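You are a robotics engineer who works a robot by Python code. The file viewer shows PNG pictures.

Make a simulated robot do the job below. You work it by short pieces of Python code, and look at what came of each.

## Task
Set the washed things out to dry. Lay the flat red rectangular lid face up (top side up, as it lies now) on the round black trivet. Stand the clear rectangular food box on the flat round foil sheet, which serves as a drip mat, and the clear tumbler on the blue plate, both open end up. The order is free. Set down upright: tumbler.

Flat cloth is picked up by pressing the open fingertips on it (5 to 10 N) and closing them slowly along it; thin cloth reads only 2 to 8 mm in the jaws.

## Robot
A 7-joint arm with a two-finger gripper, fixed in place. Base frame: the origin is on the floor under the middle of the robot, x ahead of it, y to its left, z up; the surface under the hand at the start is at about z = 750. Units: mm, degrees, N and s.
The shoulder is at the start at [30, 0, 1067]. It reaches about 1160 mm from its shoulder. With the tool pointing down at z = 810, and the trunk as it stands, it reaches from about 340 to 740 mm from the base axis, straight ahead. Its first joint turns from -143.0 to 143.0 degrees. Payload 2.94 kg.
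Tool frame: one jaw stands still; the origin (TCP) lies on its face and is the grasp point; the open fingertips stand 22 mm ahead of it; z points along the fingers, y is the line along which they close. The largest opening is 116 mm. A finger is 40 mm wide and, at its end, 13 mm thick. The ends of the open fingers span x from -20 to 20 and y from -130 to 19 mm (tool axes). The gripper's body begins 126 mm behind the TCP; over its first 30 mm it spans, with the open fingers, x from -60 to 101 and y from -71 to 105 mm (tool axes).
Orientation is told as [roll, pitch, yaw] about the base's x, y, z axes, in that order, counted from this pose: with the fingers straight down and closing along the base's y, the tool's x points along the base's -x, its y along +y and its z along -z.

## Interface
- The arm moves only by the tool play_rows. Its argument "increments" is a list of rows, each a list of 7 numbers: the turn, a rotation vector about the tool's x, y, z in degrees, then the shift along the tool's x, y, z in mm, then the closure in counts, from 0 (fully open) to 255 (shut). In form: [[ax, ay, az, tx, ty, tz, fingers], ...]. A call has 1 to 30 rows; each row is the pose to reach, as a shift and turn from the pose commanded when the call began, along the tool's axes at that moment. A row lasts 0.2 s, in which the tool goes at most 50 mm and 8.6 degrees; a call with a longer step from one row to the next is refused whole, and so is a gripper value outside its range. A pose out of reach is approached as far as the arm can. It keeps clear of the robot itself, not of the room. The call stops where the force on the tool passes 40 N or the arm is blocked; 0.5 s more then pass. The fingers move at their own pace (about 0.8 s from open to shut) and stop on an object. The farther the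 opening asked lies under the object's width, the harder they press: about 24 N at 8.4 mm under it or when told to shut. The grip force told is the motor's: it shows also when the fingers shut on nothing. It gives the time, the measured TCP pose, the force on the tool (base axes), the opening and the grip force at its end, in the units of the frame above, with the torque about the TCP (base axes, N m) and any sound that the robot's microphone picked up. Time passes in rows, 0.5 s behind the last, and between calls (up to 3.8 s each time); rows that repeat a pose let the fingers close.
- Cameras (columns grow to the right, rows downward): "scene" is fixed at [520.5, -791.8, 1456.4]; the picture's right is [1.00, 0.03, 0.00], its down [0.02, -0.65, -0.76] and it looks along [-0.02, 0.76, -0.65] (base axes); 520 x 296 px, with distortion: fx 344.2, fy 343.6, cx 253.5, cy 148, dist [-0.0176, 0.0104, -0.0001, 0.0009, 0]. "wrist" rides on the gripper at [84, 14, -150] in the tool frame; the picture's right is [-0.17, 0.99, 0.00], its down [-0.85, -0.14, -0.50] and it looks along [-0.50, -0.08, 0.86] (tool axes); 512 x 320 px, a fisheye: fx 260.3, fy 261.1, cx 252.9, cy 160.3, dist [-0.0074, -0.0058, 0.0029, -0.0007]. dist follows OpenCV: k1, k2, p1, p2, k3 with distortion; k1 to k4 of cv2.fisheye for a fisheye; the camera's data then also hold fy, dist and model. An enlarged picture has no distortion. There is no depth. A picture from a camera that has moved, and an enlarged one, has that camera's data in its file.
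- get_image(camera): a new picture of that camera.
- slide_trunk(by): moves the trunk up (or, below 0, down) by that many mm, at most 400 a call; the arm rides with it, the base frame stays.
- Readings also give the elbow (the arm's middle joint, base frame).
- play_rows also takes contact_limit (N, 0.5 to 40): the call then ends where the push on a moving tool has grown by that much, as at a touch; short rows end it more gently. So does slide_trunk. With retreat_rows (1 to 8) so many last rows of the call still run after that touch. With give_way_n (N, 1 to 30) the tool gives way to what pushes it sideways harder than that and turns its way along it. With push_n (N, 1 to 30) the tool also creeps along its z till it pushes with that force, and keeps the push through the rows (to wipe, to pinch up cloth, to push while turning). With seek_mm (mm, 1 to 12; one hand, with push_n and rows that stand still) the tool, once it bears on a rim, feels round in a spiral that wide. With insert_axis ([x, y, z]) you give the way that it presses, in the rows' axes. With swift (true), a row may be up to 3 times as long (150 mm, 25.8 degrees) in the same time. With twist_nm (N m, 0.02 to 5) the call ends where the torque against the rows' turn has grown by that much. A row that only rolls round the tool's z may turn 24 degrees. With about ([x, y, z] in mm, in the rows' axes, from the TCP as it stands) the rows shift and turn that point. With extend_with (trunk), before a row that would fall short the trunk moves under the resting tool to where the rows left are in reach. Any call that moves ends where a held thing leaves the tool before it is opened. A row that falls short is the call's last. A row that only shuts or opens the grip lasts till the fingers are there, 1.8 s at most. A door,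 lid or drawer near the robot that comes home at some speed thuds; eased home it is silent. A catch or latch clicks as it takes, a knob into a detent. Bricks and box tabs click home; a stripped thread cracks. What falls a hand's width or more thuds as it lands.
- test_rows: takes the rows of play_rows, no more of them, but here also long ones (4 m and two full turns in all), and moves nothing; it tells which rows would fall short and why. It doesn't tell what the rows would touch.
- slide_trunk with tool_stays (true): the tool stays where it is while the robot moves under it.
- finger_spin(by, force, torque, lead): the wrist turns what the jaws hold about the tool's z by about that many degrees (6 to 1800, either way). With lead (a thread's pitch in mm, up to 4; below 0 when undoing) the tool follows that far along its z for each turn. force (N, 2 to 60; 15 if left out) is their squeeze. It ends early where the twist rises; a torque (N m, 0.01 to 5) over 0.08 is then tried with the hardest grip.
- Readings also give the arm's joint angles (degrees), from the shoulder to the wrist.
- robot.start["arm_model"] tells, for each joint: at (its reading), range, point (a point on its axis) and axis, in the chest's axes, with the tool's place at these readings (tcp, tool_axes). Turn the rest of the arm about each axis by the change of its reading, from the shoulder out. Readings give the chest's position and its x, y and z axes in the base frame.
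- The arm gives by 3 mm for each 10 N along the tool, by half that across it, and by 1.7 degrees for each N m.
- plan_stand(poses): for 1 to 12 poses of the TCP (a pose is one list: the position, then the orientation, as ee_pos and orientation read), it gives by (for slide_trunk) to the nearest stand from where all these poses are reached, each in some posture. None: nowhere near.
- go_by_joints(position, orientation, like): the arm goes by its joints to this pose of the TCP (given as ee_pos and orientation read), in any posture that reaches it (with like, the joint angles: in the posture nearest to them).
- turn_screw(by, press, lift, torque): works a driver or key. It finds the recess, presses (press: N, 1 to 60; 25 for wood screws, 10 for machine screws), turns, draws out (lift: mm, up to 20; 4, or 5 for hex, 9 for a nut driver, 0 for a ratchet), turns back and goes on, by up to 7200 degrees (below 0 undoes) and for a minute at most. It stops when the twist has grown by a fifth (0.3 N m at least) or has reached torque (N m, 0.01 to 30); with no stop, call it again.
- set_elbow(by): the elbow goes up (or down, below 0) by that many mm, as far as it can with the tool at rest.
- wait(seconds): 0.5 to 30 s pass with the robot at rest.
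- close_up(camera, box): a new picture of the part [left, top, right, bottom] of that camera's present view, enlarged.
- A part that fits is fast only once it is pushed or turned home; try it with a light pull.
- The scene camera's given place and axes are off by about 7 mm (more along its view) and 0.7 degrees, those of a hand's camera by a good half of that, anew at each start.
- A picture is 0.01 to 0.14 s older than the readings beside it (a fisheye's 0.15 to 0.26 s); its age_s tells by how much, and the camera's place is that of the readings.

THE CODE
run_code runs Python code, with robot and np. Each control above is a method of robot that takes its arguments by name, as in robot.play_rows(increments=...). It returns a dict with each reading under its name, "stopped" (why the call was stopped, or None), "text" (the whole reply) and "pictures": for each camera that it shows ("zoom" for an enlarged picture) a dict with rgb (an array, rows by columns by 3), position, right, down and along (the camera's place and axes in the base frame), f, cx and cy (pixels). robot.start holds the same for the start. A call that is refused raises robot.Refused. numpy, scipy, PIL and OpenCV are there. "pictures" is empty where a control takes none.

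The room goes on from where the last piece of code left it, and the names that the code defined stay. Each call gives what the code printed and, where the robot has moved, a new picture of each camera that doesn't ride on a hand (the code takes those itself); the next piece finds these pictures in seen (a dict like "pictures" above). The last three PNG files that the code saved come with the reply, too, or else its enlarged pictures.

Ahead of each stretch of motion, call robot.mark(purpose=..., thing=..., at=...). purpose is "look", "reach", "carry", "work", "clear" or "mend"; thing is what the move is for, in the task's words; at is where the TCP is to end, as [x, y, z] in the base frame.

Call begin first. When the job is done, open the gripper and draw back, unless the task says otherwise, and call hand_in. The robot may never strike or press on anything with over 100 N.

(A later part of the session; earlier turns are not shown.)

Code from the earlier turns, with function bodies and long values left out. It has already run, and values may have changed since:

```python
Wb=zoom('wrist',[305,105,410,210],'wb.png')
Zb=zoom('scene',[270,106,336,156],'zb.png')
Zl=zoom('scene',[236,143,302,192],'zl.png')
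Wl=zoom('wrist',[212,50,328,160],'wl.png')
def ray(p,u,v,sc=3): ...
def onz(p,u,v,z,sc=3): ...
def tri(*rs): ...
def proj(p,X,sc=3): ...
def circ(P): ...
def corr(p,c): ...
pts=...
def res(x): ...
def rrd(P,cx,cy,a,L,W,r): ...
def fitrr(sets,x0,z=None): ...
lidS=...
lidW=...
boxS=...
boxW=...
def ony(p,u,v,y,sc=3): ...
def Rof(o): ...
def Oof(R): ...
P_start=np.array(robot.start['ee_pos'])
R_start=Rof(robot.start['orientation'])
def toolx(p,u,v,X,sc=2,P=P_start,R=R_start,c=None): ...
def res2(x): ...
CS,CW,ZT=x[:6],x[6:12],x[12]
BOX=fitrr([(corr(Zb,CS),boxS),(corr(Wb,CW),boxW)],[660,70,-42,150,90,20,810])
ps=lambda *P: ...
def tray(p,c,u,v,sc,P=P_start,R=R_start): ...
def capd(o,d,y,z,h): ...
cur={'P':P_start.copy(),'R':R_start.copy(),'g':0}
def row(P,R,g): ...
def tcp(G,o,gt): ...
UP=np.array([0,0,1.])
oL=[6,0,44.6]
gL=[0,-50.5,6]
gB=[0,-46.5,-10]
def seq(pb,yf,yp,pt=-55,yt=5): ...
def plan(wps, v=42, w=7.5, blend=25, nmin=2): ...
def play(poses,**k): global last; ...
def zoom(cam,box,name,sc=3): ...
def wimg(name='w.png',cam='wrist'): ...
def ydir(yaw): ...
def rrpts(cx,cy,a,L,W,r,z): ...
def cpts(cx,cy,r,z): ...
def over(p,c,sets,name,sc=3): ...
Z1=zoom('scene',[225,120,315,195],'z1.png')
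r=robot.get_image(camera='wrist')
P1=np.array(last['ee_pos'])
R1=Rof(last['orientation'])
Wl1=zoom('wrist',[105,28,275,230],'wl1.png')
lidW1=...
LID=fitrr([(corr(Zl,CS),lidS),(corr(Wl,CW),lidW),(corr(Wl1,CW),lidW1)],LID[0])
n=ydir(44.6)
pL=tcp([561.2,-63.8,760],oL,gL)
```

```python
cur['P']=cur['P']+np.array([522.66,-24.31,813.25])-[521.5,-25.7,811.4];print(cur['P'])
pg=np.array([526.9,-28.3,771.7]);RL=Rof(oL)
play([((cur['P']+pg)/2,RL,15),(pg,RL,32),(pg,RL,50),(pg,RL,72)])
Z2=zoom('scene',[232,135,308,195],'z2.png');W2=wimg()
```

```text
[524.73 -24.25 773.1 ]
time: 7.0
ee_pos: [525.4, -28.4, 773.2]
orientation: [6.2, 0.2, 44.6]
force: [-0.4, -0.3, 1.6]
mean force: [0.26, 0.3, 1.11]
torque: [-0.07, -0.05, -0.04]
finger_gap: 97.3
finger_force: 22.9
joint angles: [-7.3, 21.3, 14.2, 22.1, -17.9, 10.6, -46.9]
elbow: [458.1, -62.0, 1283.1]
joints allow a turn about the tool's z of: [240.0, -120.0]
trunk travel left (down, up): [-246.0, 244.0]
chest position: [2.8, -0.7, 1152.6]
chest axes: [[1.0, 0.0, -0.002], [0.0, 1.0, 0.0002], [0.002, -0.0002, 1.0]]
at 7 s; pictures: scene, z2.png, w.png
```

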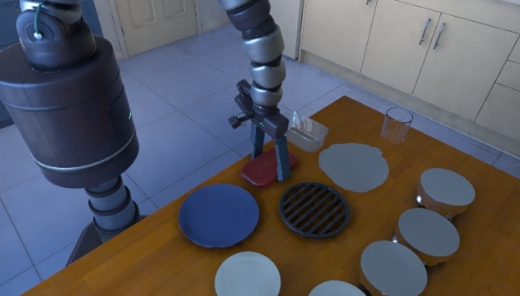

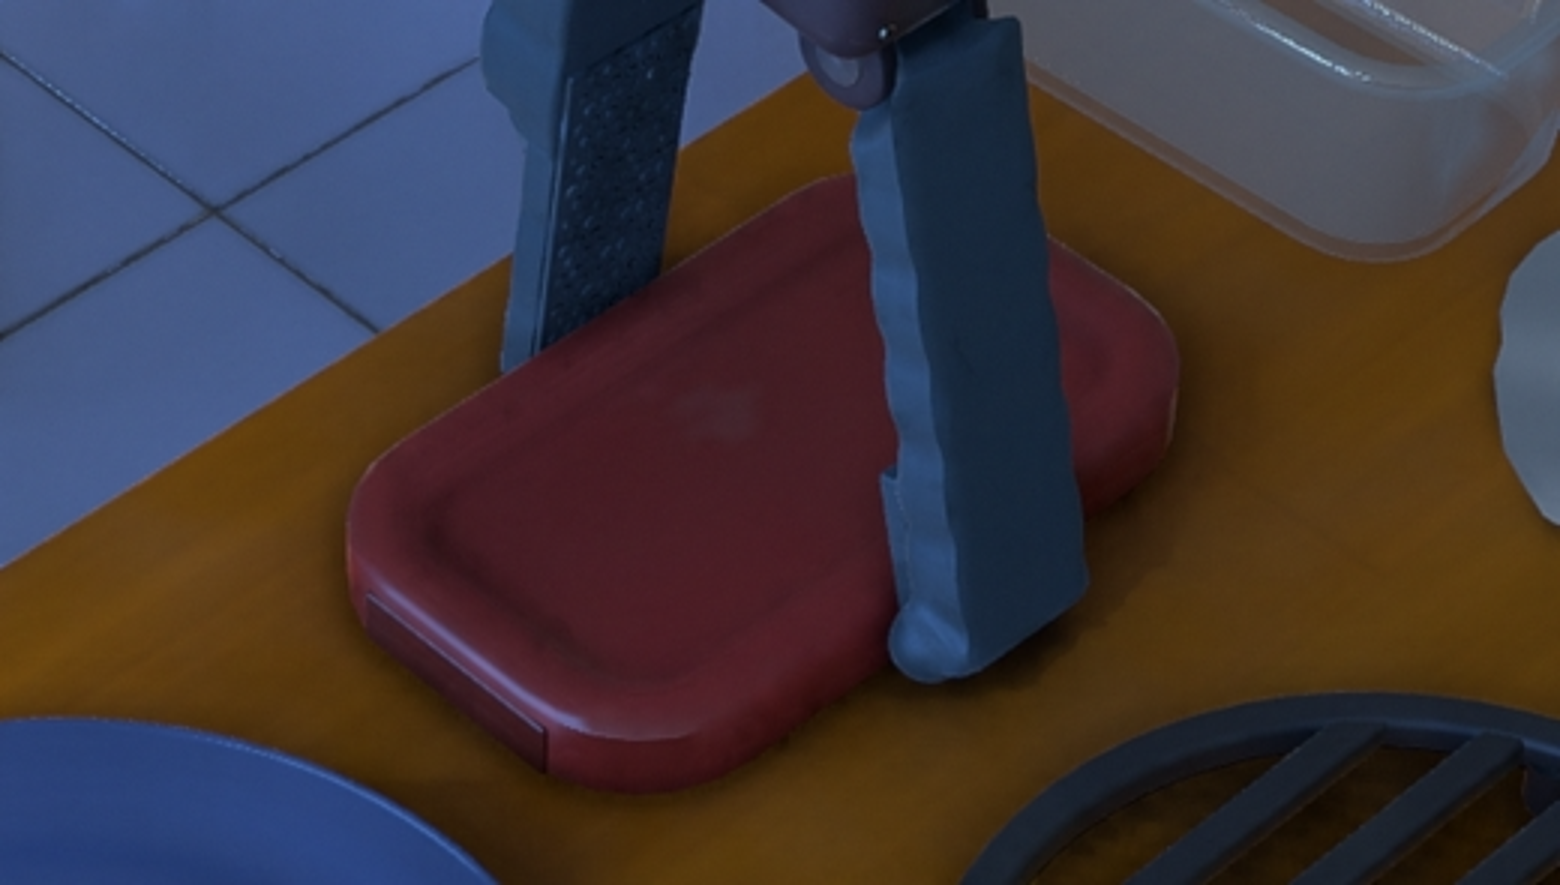

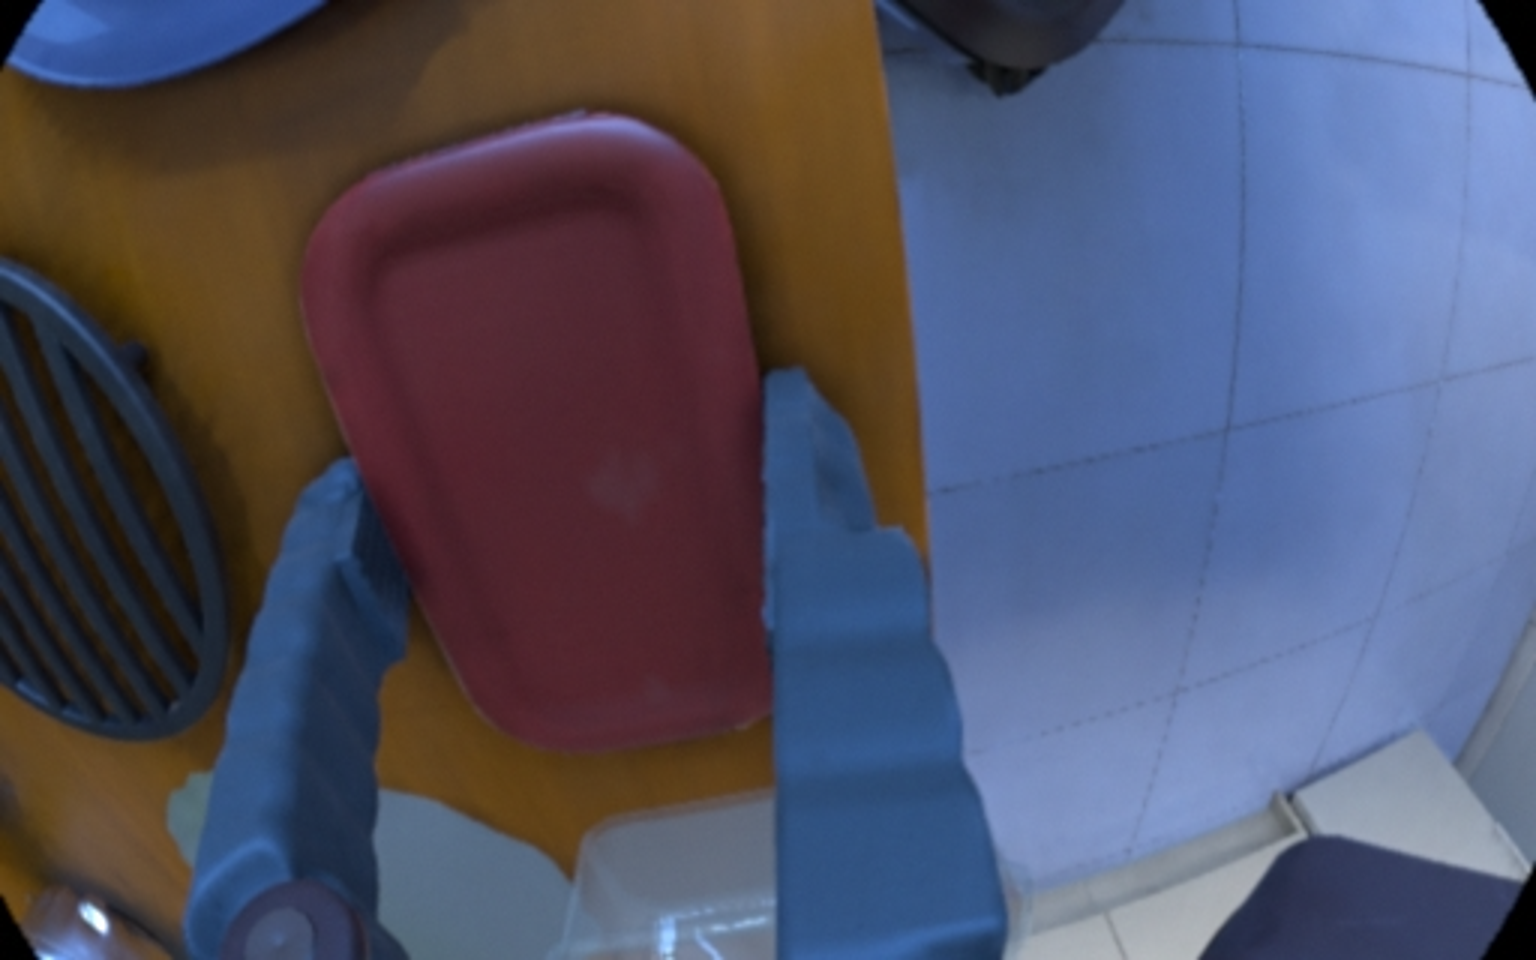

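```python
for a,b,_,_ in pts[4:]: print(tri(ray(corr(a[0],CS),*a[1:]),ray(corr(b[0],CW),*b[1:])))
pV=pg+[111.5,-158.3,16]
robot.mark(purpose='carry',thing='red lid',at=list(map(float,pV)))
play(plan([(pg+55*UP,oL,72),(pV+39*UP,oL,72),(pV+13*UP,oL,72)],v=30,blend=30))
Z3=zoom('scene',[268,165,360,245],'z3.png');W3=wimg()
```

```text
(array([ 728.75, -161.74,  765.68]), [0.1, 0.1])
(array([ 742.23, -177.41,  765.44]), [0.1, 0.1])
(array([ 751.45, -197.22,  765.26]), [0.2, 0.2])
(array([ 755.25, -222.24,  765.05]), [0.2, 0.2])
time: 10.0
ee_pos: [636.9, -185.7, 799.0]
orientation: [6.1, 0.0, 44.5]
force: [0.3, -0.3, -0.3]
torque: [0.01, 0.0, 0.02]
finger_gap: 97.3
finger_force: 22.9
joint angles: [-4.7, 28.0, 16.5, 7.5, -1.6, 23.6, -72.0]
elbow: [489.8, -126.9, 1234.2]
joints allow a turn about the tool's z of: [250.0, -110.0]
trunk travel left (down, up): [-246.0, 244.0]
chest position: [2.8, -0.6, 1151.1]
chest axes: [[1.0, 0.0, -0.0025], [0.0, 1.0, 0.0007], [0.0025, -0.0007, 1.0]]
at 10 s; pictures: scene, z3.png, w.png
```

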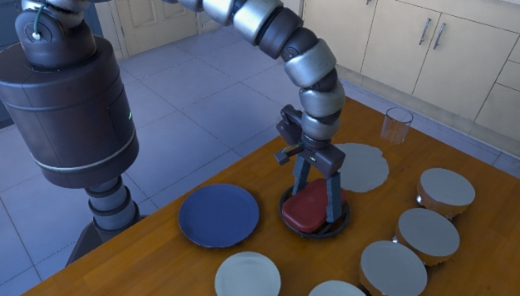

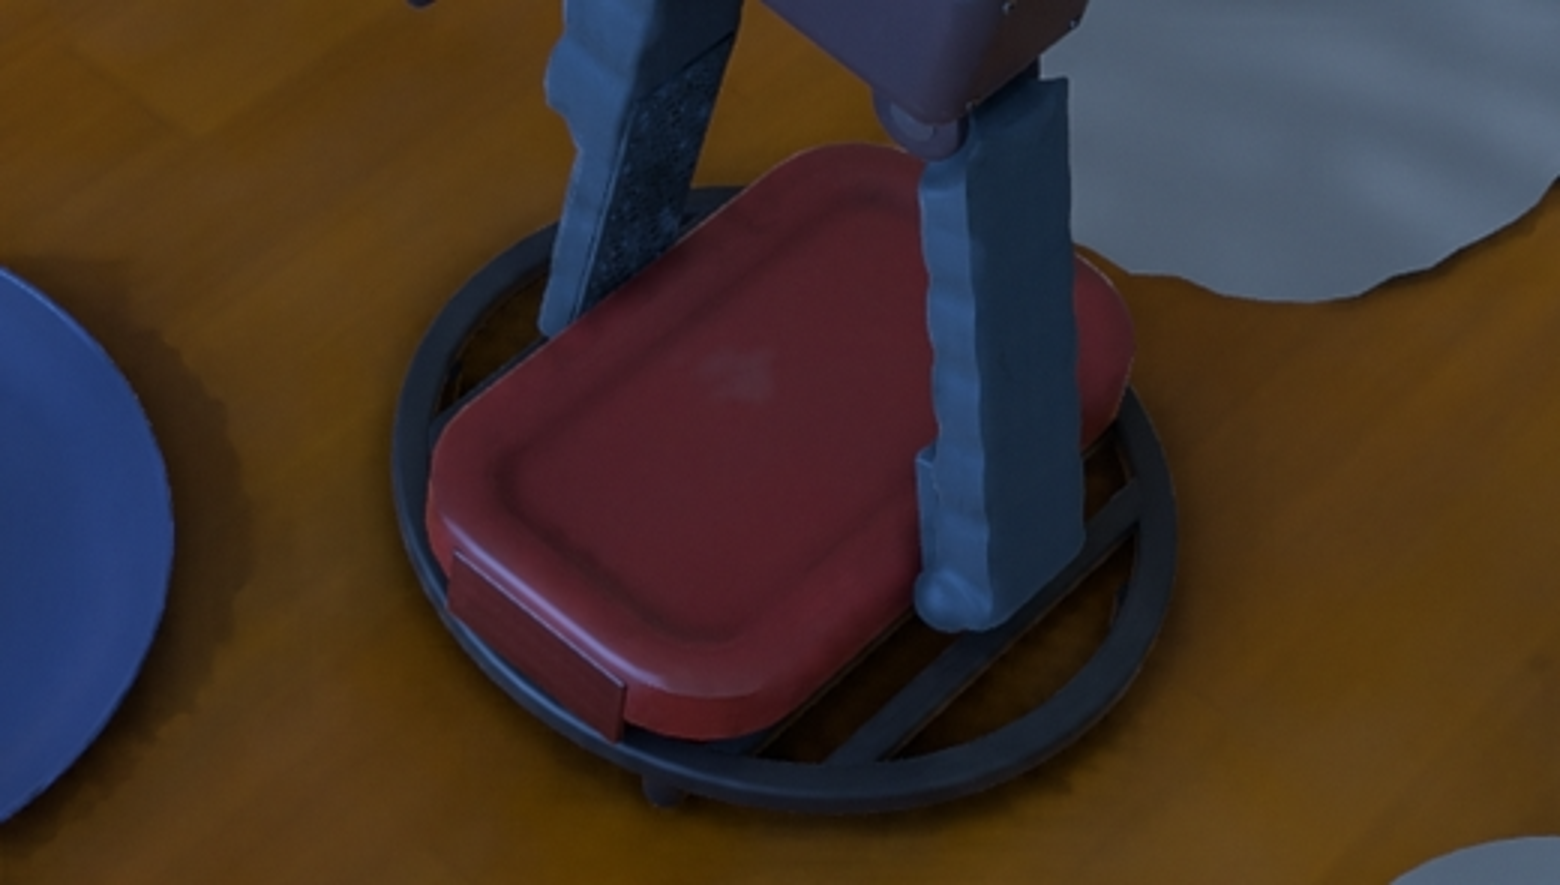

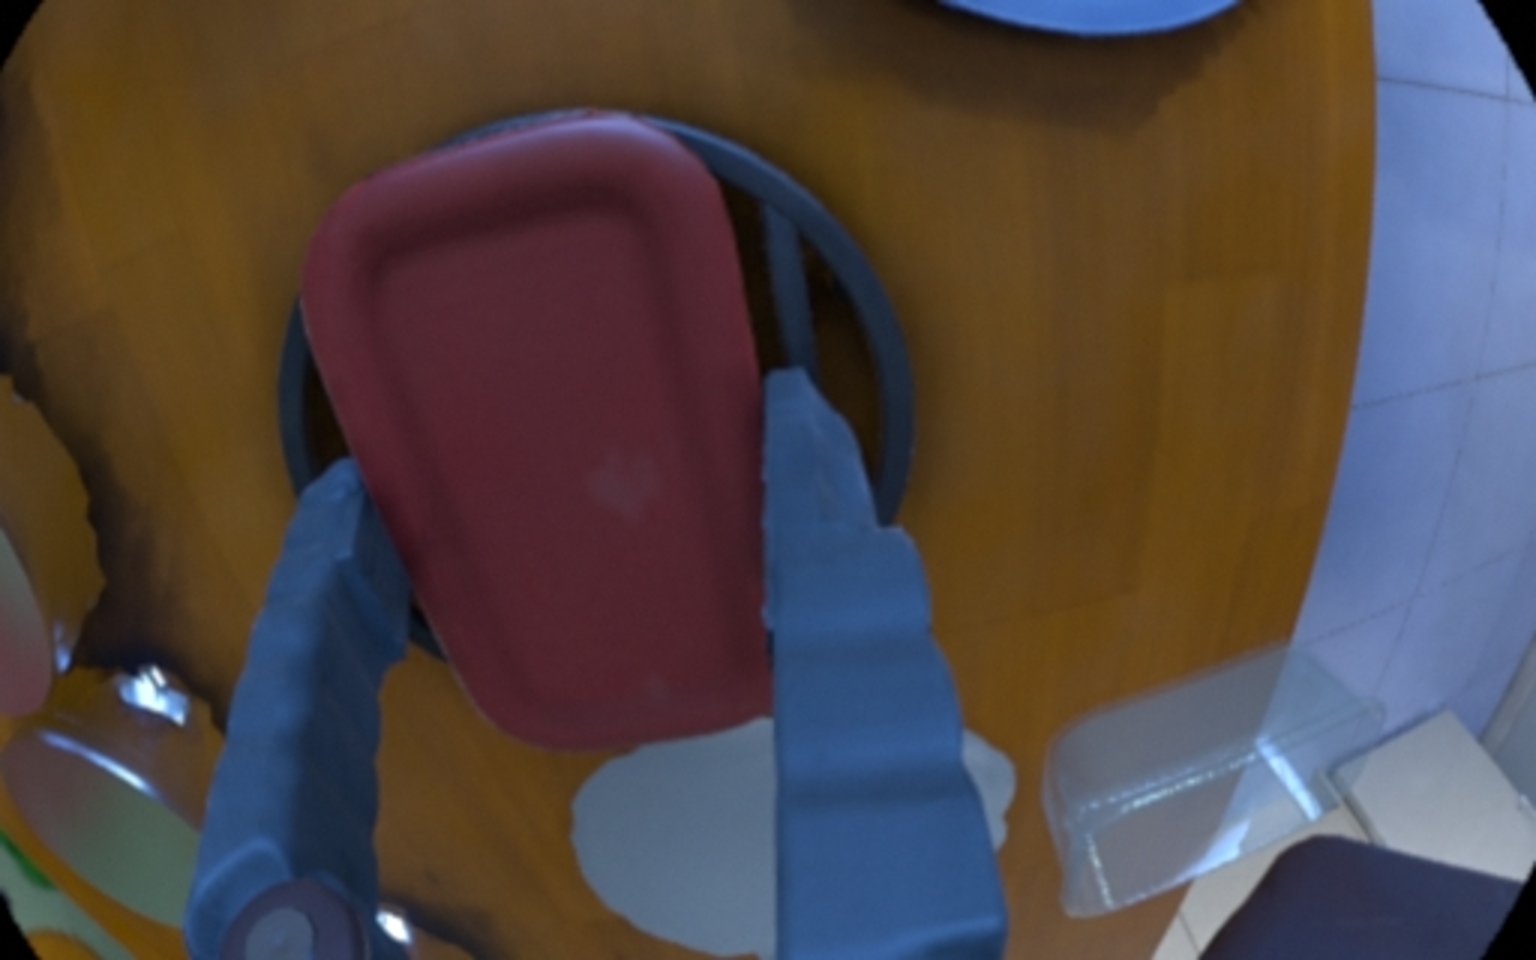

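```python
play(plan([(pV-2.5*UP,oL,72)],v=3),contact_limit=3)
Z3=zoom('scene',[268,165,360,245],'z3.png')
```

```text
time: 11.9
ee_pos: [636.8, -187.4, 791.1]
orientation: [6.1, 0.0, 44.5]
force: [-0.2, 0.1, 0.8]
torque: [0.02, 0.03, 0.0]
finger_gap: 97.3
finger_force: 23.0
joint angles: [-4.3, 28.5, 16.2, 7.4, -0.8, 23.4, -72.2]
elbow: [491.3, -127.7, 1227.5]
joints allow a turn about the tool's z of: [250.0, -110.0]
trunk travel left (down, up): [-246.0, 244.0]
chest position: [2.8, -0.6, 1151.1]
chest axes: [[1.0, 0.0, -0.0024], [0.0, 1.0, 0.0007], [0.0024, -0.0007, 1.0]]
stopped in row 7: the force on the tool changed by as much as was asked; the commanded pose now lies on the row's line, as far along as the tool got
(resynced)
at 12 s; pictures: scene, z3.png
```

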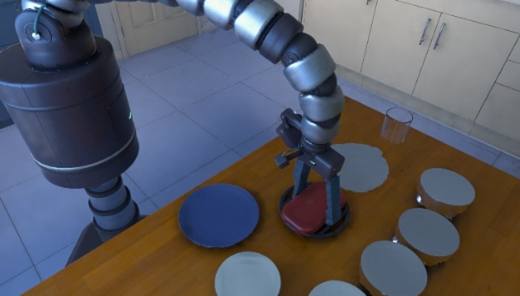

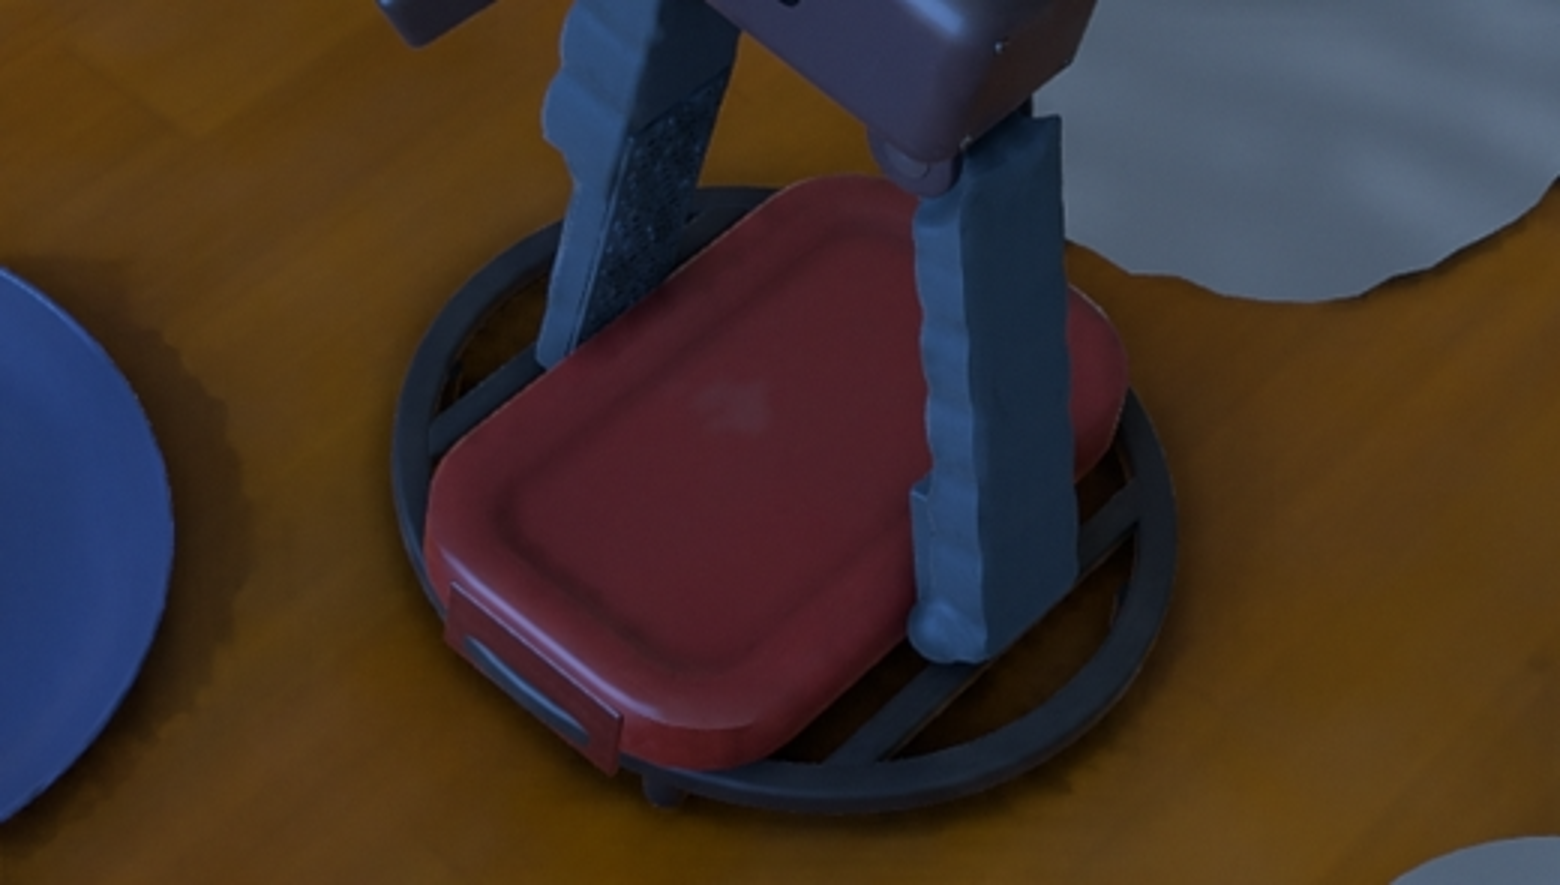

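```python
cur['P']=np.array([637.6,-187.0,790.8]);cur['R']=RL
p0=cur['P'].copy();p1=p0+3*ydir(44.6)
robot.mark(purpose='clear',thing='red lid',at=list(map(float,p1+40*UP)))
play([(p0,RL,30),(p0+1.5*ydir(44.6),RL,0),(p1+2*UP,RL,0),(p1+14*UP,RL,0),(p1+40*UP,RL,0)])
oB=[8,-20,-43.7];pB=tcp([662.3,73.2,805],oB,gB);print(pB)
hb=pB+7*ydir(-43.7)+52*UP
robot.mark(purpose='reach',thing='clear food box',at=list(map(float,pB)))
pl=plan([(p1+[8,45,85],[6.3,-3,31],0),(hb+[0,0,35],oB,0),(hb,oB,0)],blend=50)
t=robot.test_rows(increments=[row(*p) for p in pl]);print(t['text'])
if 'every row' in t['text']:
    play(pl)
    W4=wimg();over(W4,CW,[rrpts(*BOX[0])],'w.png')
    Z4=zoom('scene',[262,88,350,160],'z4.png')
```

```text
time: 13.6
ee_pos: [635.5, -181.7, 831.5]
orientation: [6.1, 0.1, 44.6]
force: [0.0, -0.1, 0.3]
torque: [0.0, 0.05, -0.01]
finger_gap: 116.3
finger_force: 0.1
joint angles: [-4.4, 26.3, 16.3, 8.6, -4.4, 23.7, -70.4]
elbow: [484.9, -124.0, 1262.4]
joints allow a turn about the tool's z of: [250.0, -110.0]
trunk travel left (down, up): [-246.0, 244.0]
chest position: [2.7, -0.6, 1151.1]
chest axes: [[1.0, 0.0, -0.0023], [0.0, 1.0, 0.0007], [0.0023, -0.0007, 1.0]]
[695.92 106.69 801.78]
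every row is in reach
time: 17.1
ee_pos: [698.6, 113.3, 853.4]
orientation: [7.9, -19.8, -43.7]
force: [-1.1, 0.6, 0.3]
torque: [0.04, -0.02, 0.02]
finger_gap: 116.3
finger_force: 0.0
joint angles: [0.5, 21.1, -14.8, 18.0, -6.8, 9.2, 75.9]
elbow: [450.3, 126.7, 1312.3]
joints allow a turn about the tool's z of: [90.0, -250.0]
trunk travel left (down, up): [-246.0, 244.0]
chest position: [2.7, 0.3, 1150.9]
chest axes: [[1.0, 0.0, -0.0023], [0.0, 1.0, -0.0006], [0.0023, 0.0006, 1.0]]
at 17 s; pictures: scene, w.png, z4.png
```

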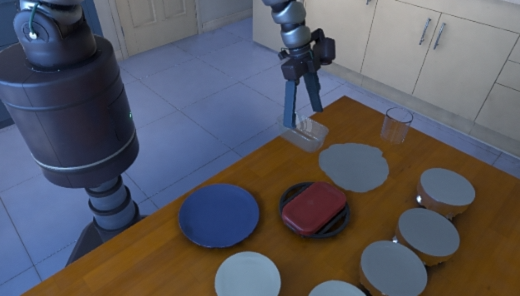

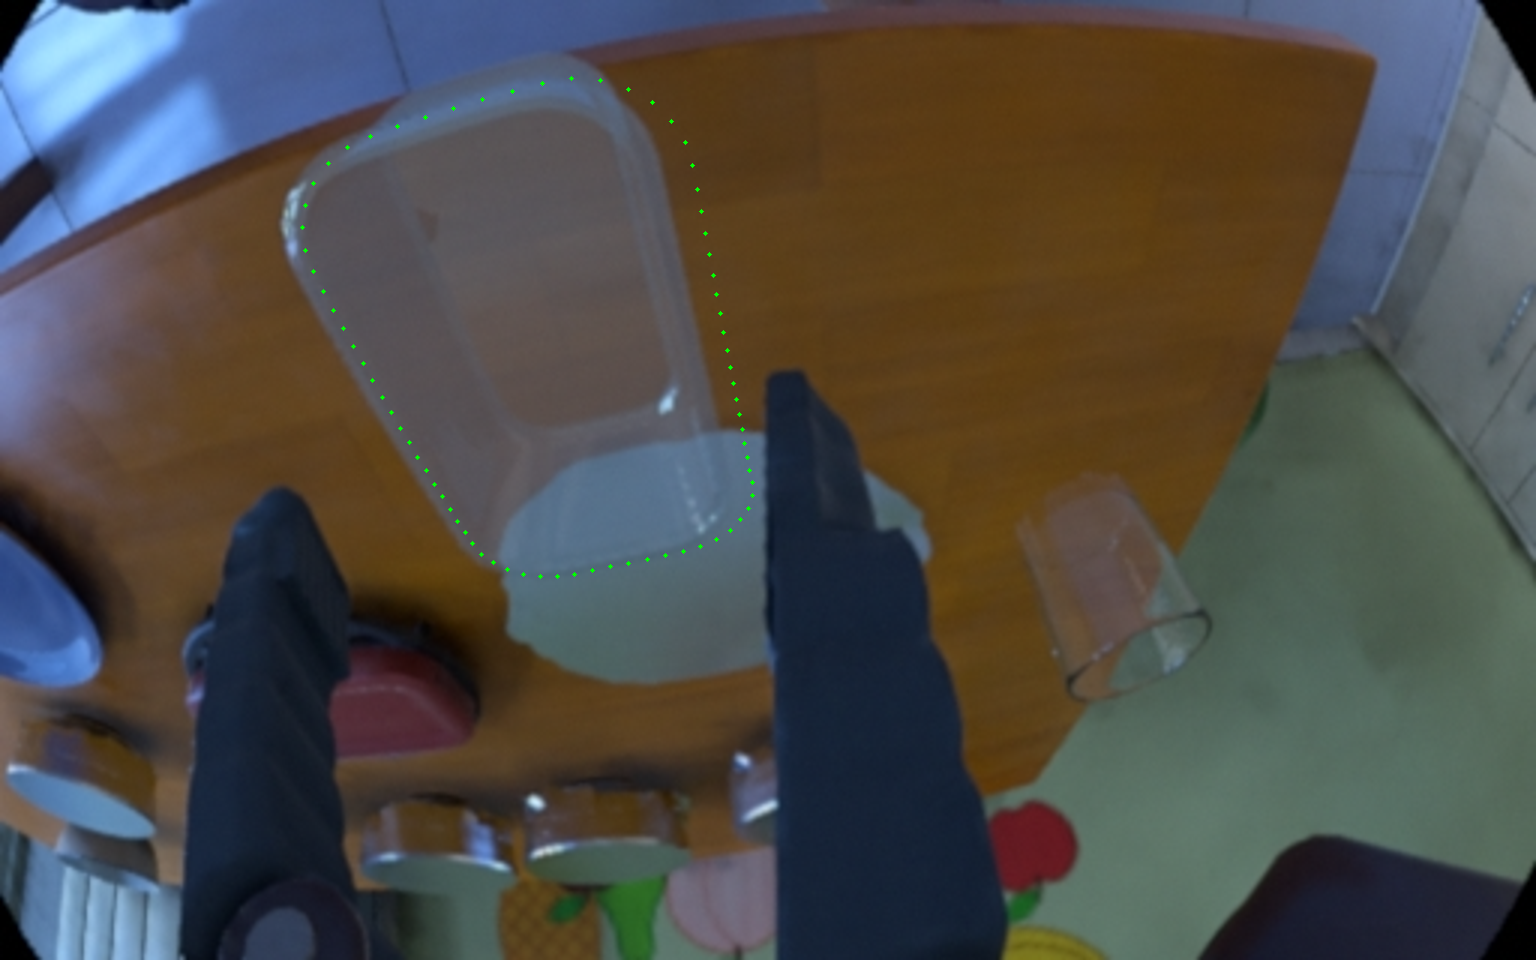

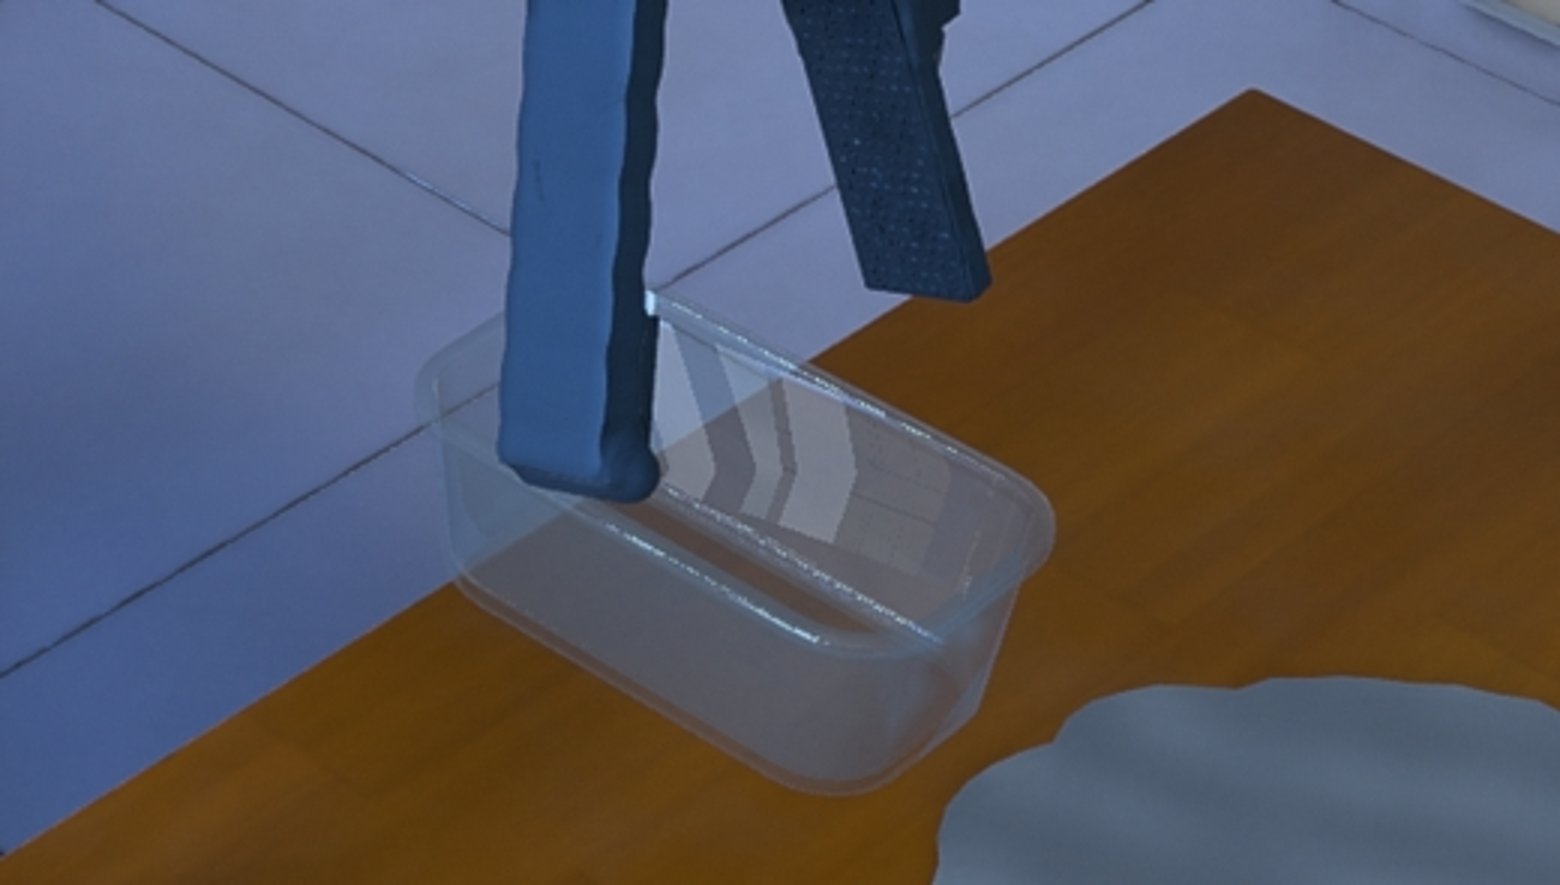

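```python
P4=np.array(last['ee_pos']);R4=Rof(last['orientation'])
print(proj(corr(Z4,CS),np.array([P4+R4@q for q in ([15.5,0,22],[-15.5,0,22],[-13.7,-124.5,-4.6])])))
Wb4=zoom('wrist',[85,10,255,200],'wb4.png');Wt4=zoom('wrist',[330,150,412,240],'wt4.png',2)
```

```text
[[853.56 284.37]
 [949.62 297.47]
 [615.55 475.5 ]]
at 17 s; pictures: wb4.png, wt4.png
```

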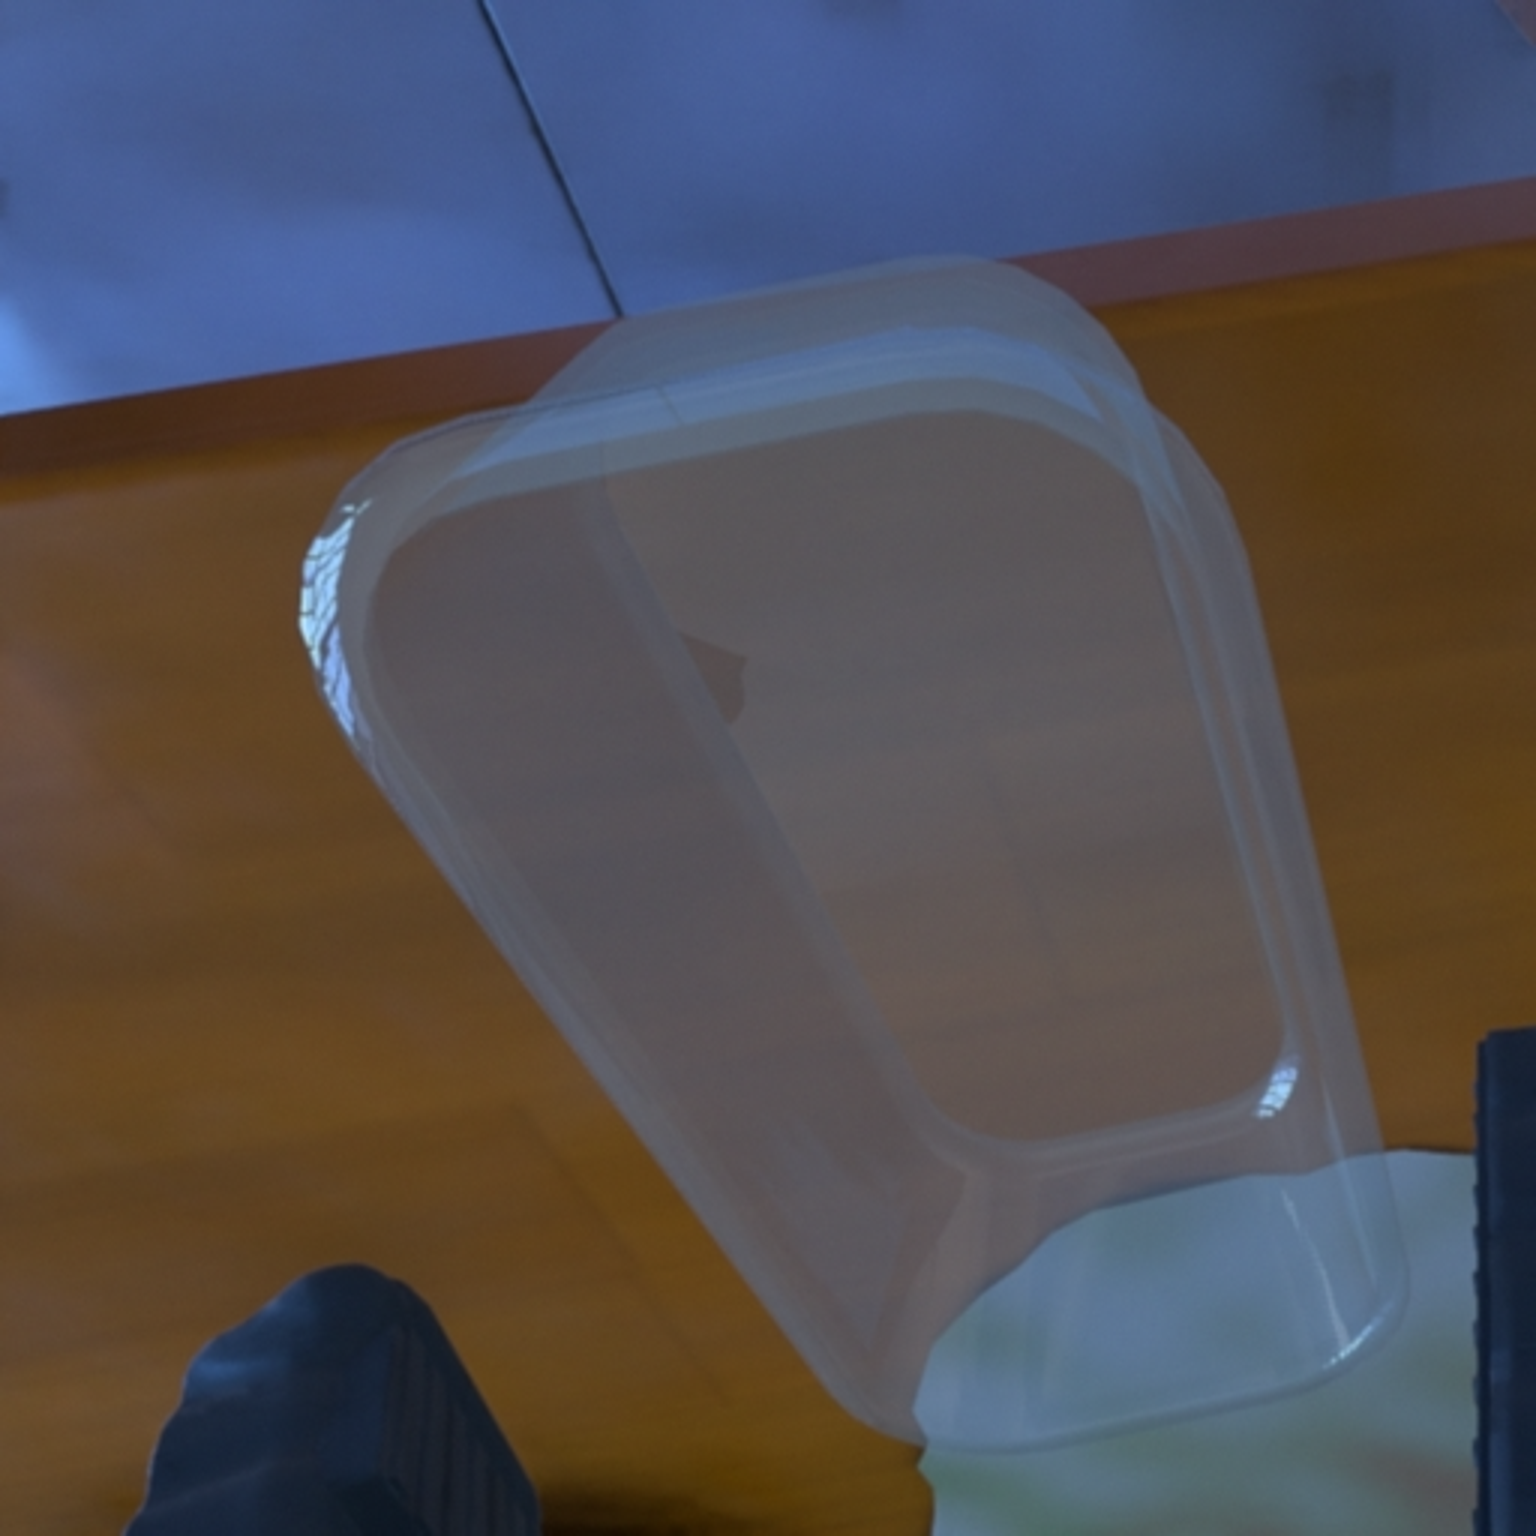

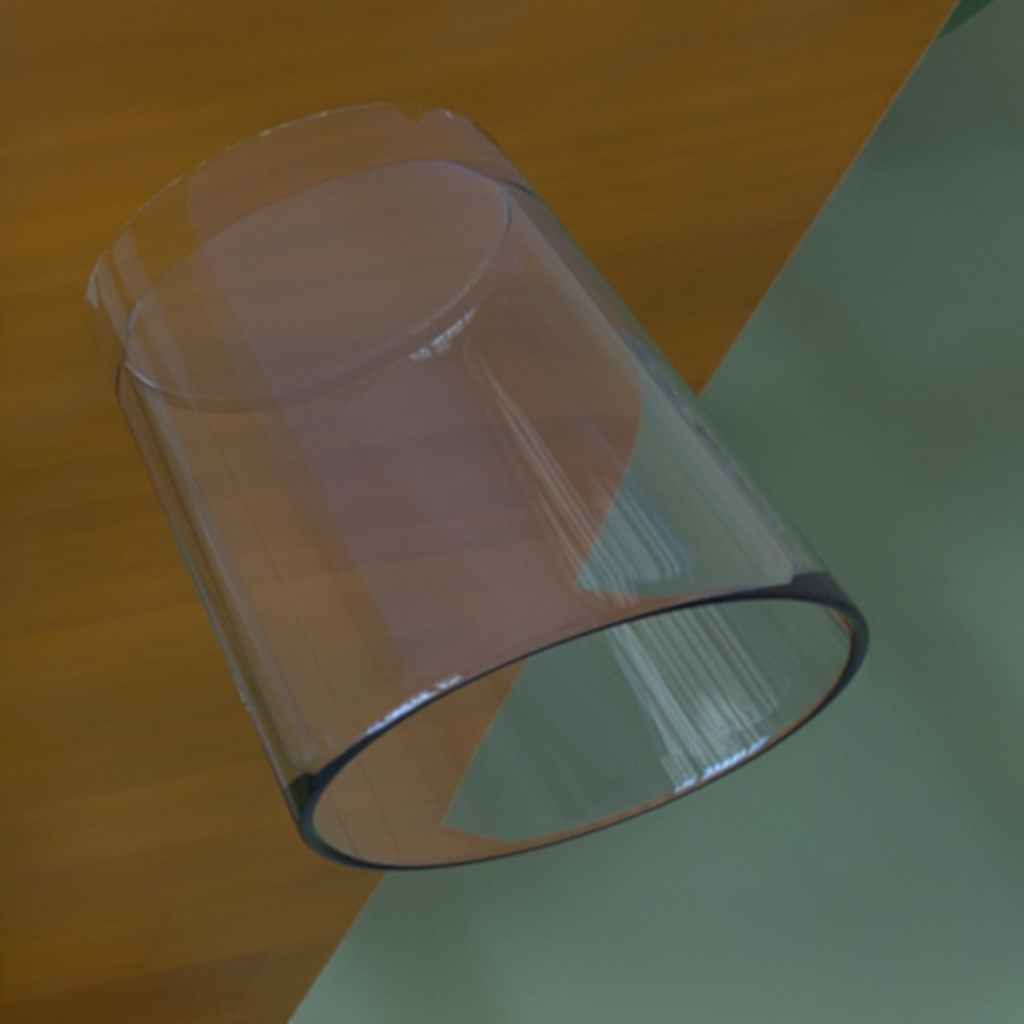

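```python
boxW4=[(298,620),(305,555),(345,488),(400,440),(480,411),(660,380),(930,326),(1160,412),(1225,495),(1250,570),(1310,830),(1380,1140),(1410,1280),(1380,1350),(1300,1392),(1150,1428),(1010,1452),(910,1438),(840,1400),(700,1215),(520,975),(350,745)]
for z in (802,805,808,811): print(z,fitrr([(corr(Wb4,CW),boxW4)],BOX[0],z=z))
print(fitrr([(corr(Wb4,CW),boxW4),(corr(Wb,CW),boxW)],BOX[0]))
print(fitrr([(corr(Wb4,CW),boxW4),(corr(Wb,CW),boxW),(corr(Zb,CS),boxS)],BOX[0]))
rim4=[(300,825),(330,765),(420,700),(530,652),(660,608),(780,590),(850,603),(869,635),(830,700),(750,760),(620,820),(500,858),(400,870),(330,857)]
bot4=[(88,295),(110,245),(185,175),(265,132),(370,104),(450,112)]
for z in (836,839,842,845): print(z,circ([onz(corr(Wt4,CW),*q,z,2) for q in rim4]))
for z in (747,750,753): print(z,circ([onz(corr(Wt4,CW),*q,z,2) for q in bot4]))
print(Wb4['position'],P4+R4@[84,14,-150],cur['P'])
```

```text
802 (array([660.08,  66.61, -43.1 , 170.47,  94.11,  27.93, 806.52]), np.float64(0.6931159006668253))
805 (array([658.91,  68.93, -43.1 , 167.37,  92.4 ,  27.43, 806.52]), np.float64(0.6805187138456752))
808 (array([657.74,  71.25, -43.1 , 164.27,  90.69,  26.92, 806.52]), np.float64(0.667918483581694))
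811 (array([656.57,  73.56, -43.1 , 161.18,  88.98,  26.41, 806.52]), np.float64(0.6553436799440426))
(array([658.56,  72.59, -42.99, 162.2 ,  90.43,  26.11, 810.5 ]), np.float64(2.323588182479032))
(array([659.79,  71.57, -43.18, 163.64,  92.83,  27.33, 808.39]), np.float64(3.229512668732191))
836 (array([980.14,  82.47,  42.35]), np.float64(1.5))
839 (array([971.35,  85.03,  41.38]), np.float64(1.4))
842 (array([962.56,  87.58,  40.41]), np.float64(1.4))
845 (array([953.76,  90.14,  39.44]), np.float64(1.4))
747 (array([966.53,  87.18,  34.93]), np.float64(0.1))
750 (array([961.48,  88.64,  34.46]), np.float64(0.1))
753 (array([956.43,  90.1 ,  33.98]), np.float64(0.1))
[599.  195.9 968.5] [599.94 198.24 966.55] [700.76 111.75 853.78]
at 17 s; pictures: none, as the robot has not moved
```

```python
oB=[8,-20,-43.1];gB=[0,-45.7,-10];RB=Rof(oB)
pB=tcp([659.5,69.0,805.5],oB,gB);print(pB)
robot.mark(purpose='reach',thing='clear food box',at=list(map(float,pB)))
play(plan([(pB+6*ydir(-43.1),oB,0)],v=18))
W5=wimg();Z5=zoom('scene',[262,88,350,160],'z5.png');Wb5=zoom('wrist',[60,90,300,240],'wb5.png')
```

```text
[692.26 102.23 802.17]
time: 18.5
ee_pos: [695.2, 108.5, 802.8]
orientation: [7.7, -19.6, -43.0]
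force: [0.2, -0.1, 0.1]
torque: [0.02, -0.02, -0.01]
finger_gap: 116.3
finger_force: 0.0
joint angles: [4.5, 23.2, -17.6, 17.3, -11.6, 8.3, 81.9]
elbow: [456.5, 119.3, 1270.3]
joints allow a turn about the tool's z of: [90.0, -260.0]
trunk travel left (down, up): [-246.0, 244.0]
chest position: [2.7, 0.2, 1150.9]
chest axes: [[1.0, 0.0, -0.0022], [0.0, 1.0, -0.0005], [0.0022, 0.0005, 1.0]]
at 18 s; pictures: scene, w.png, z5.png, wb5.png
```

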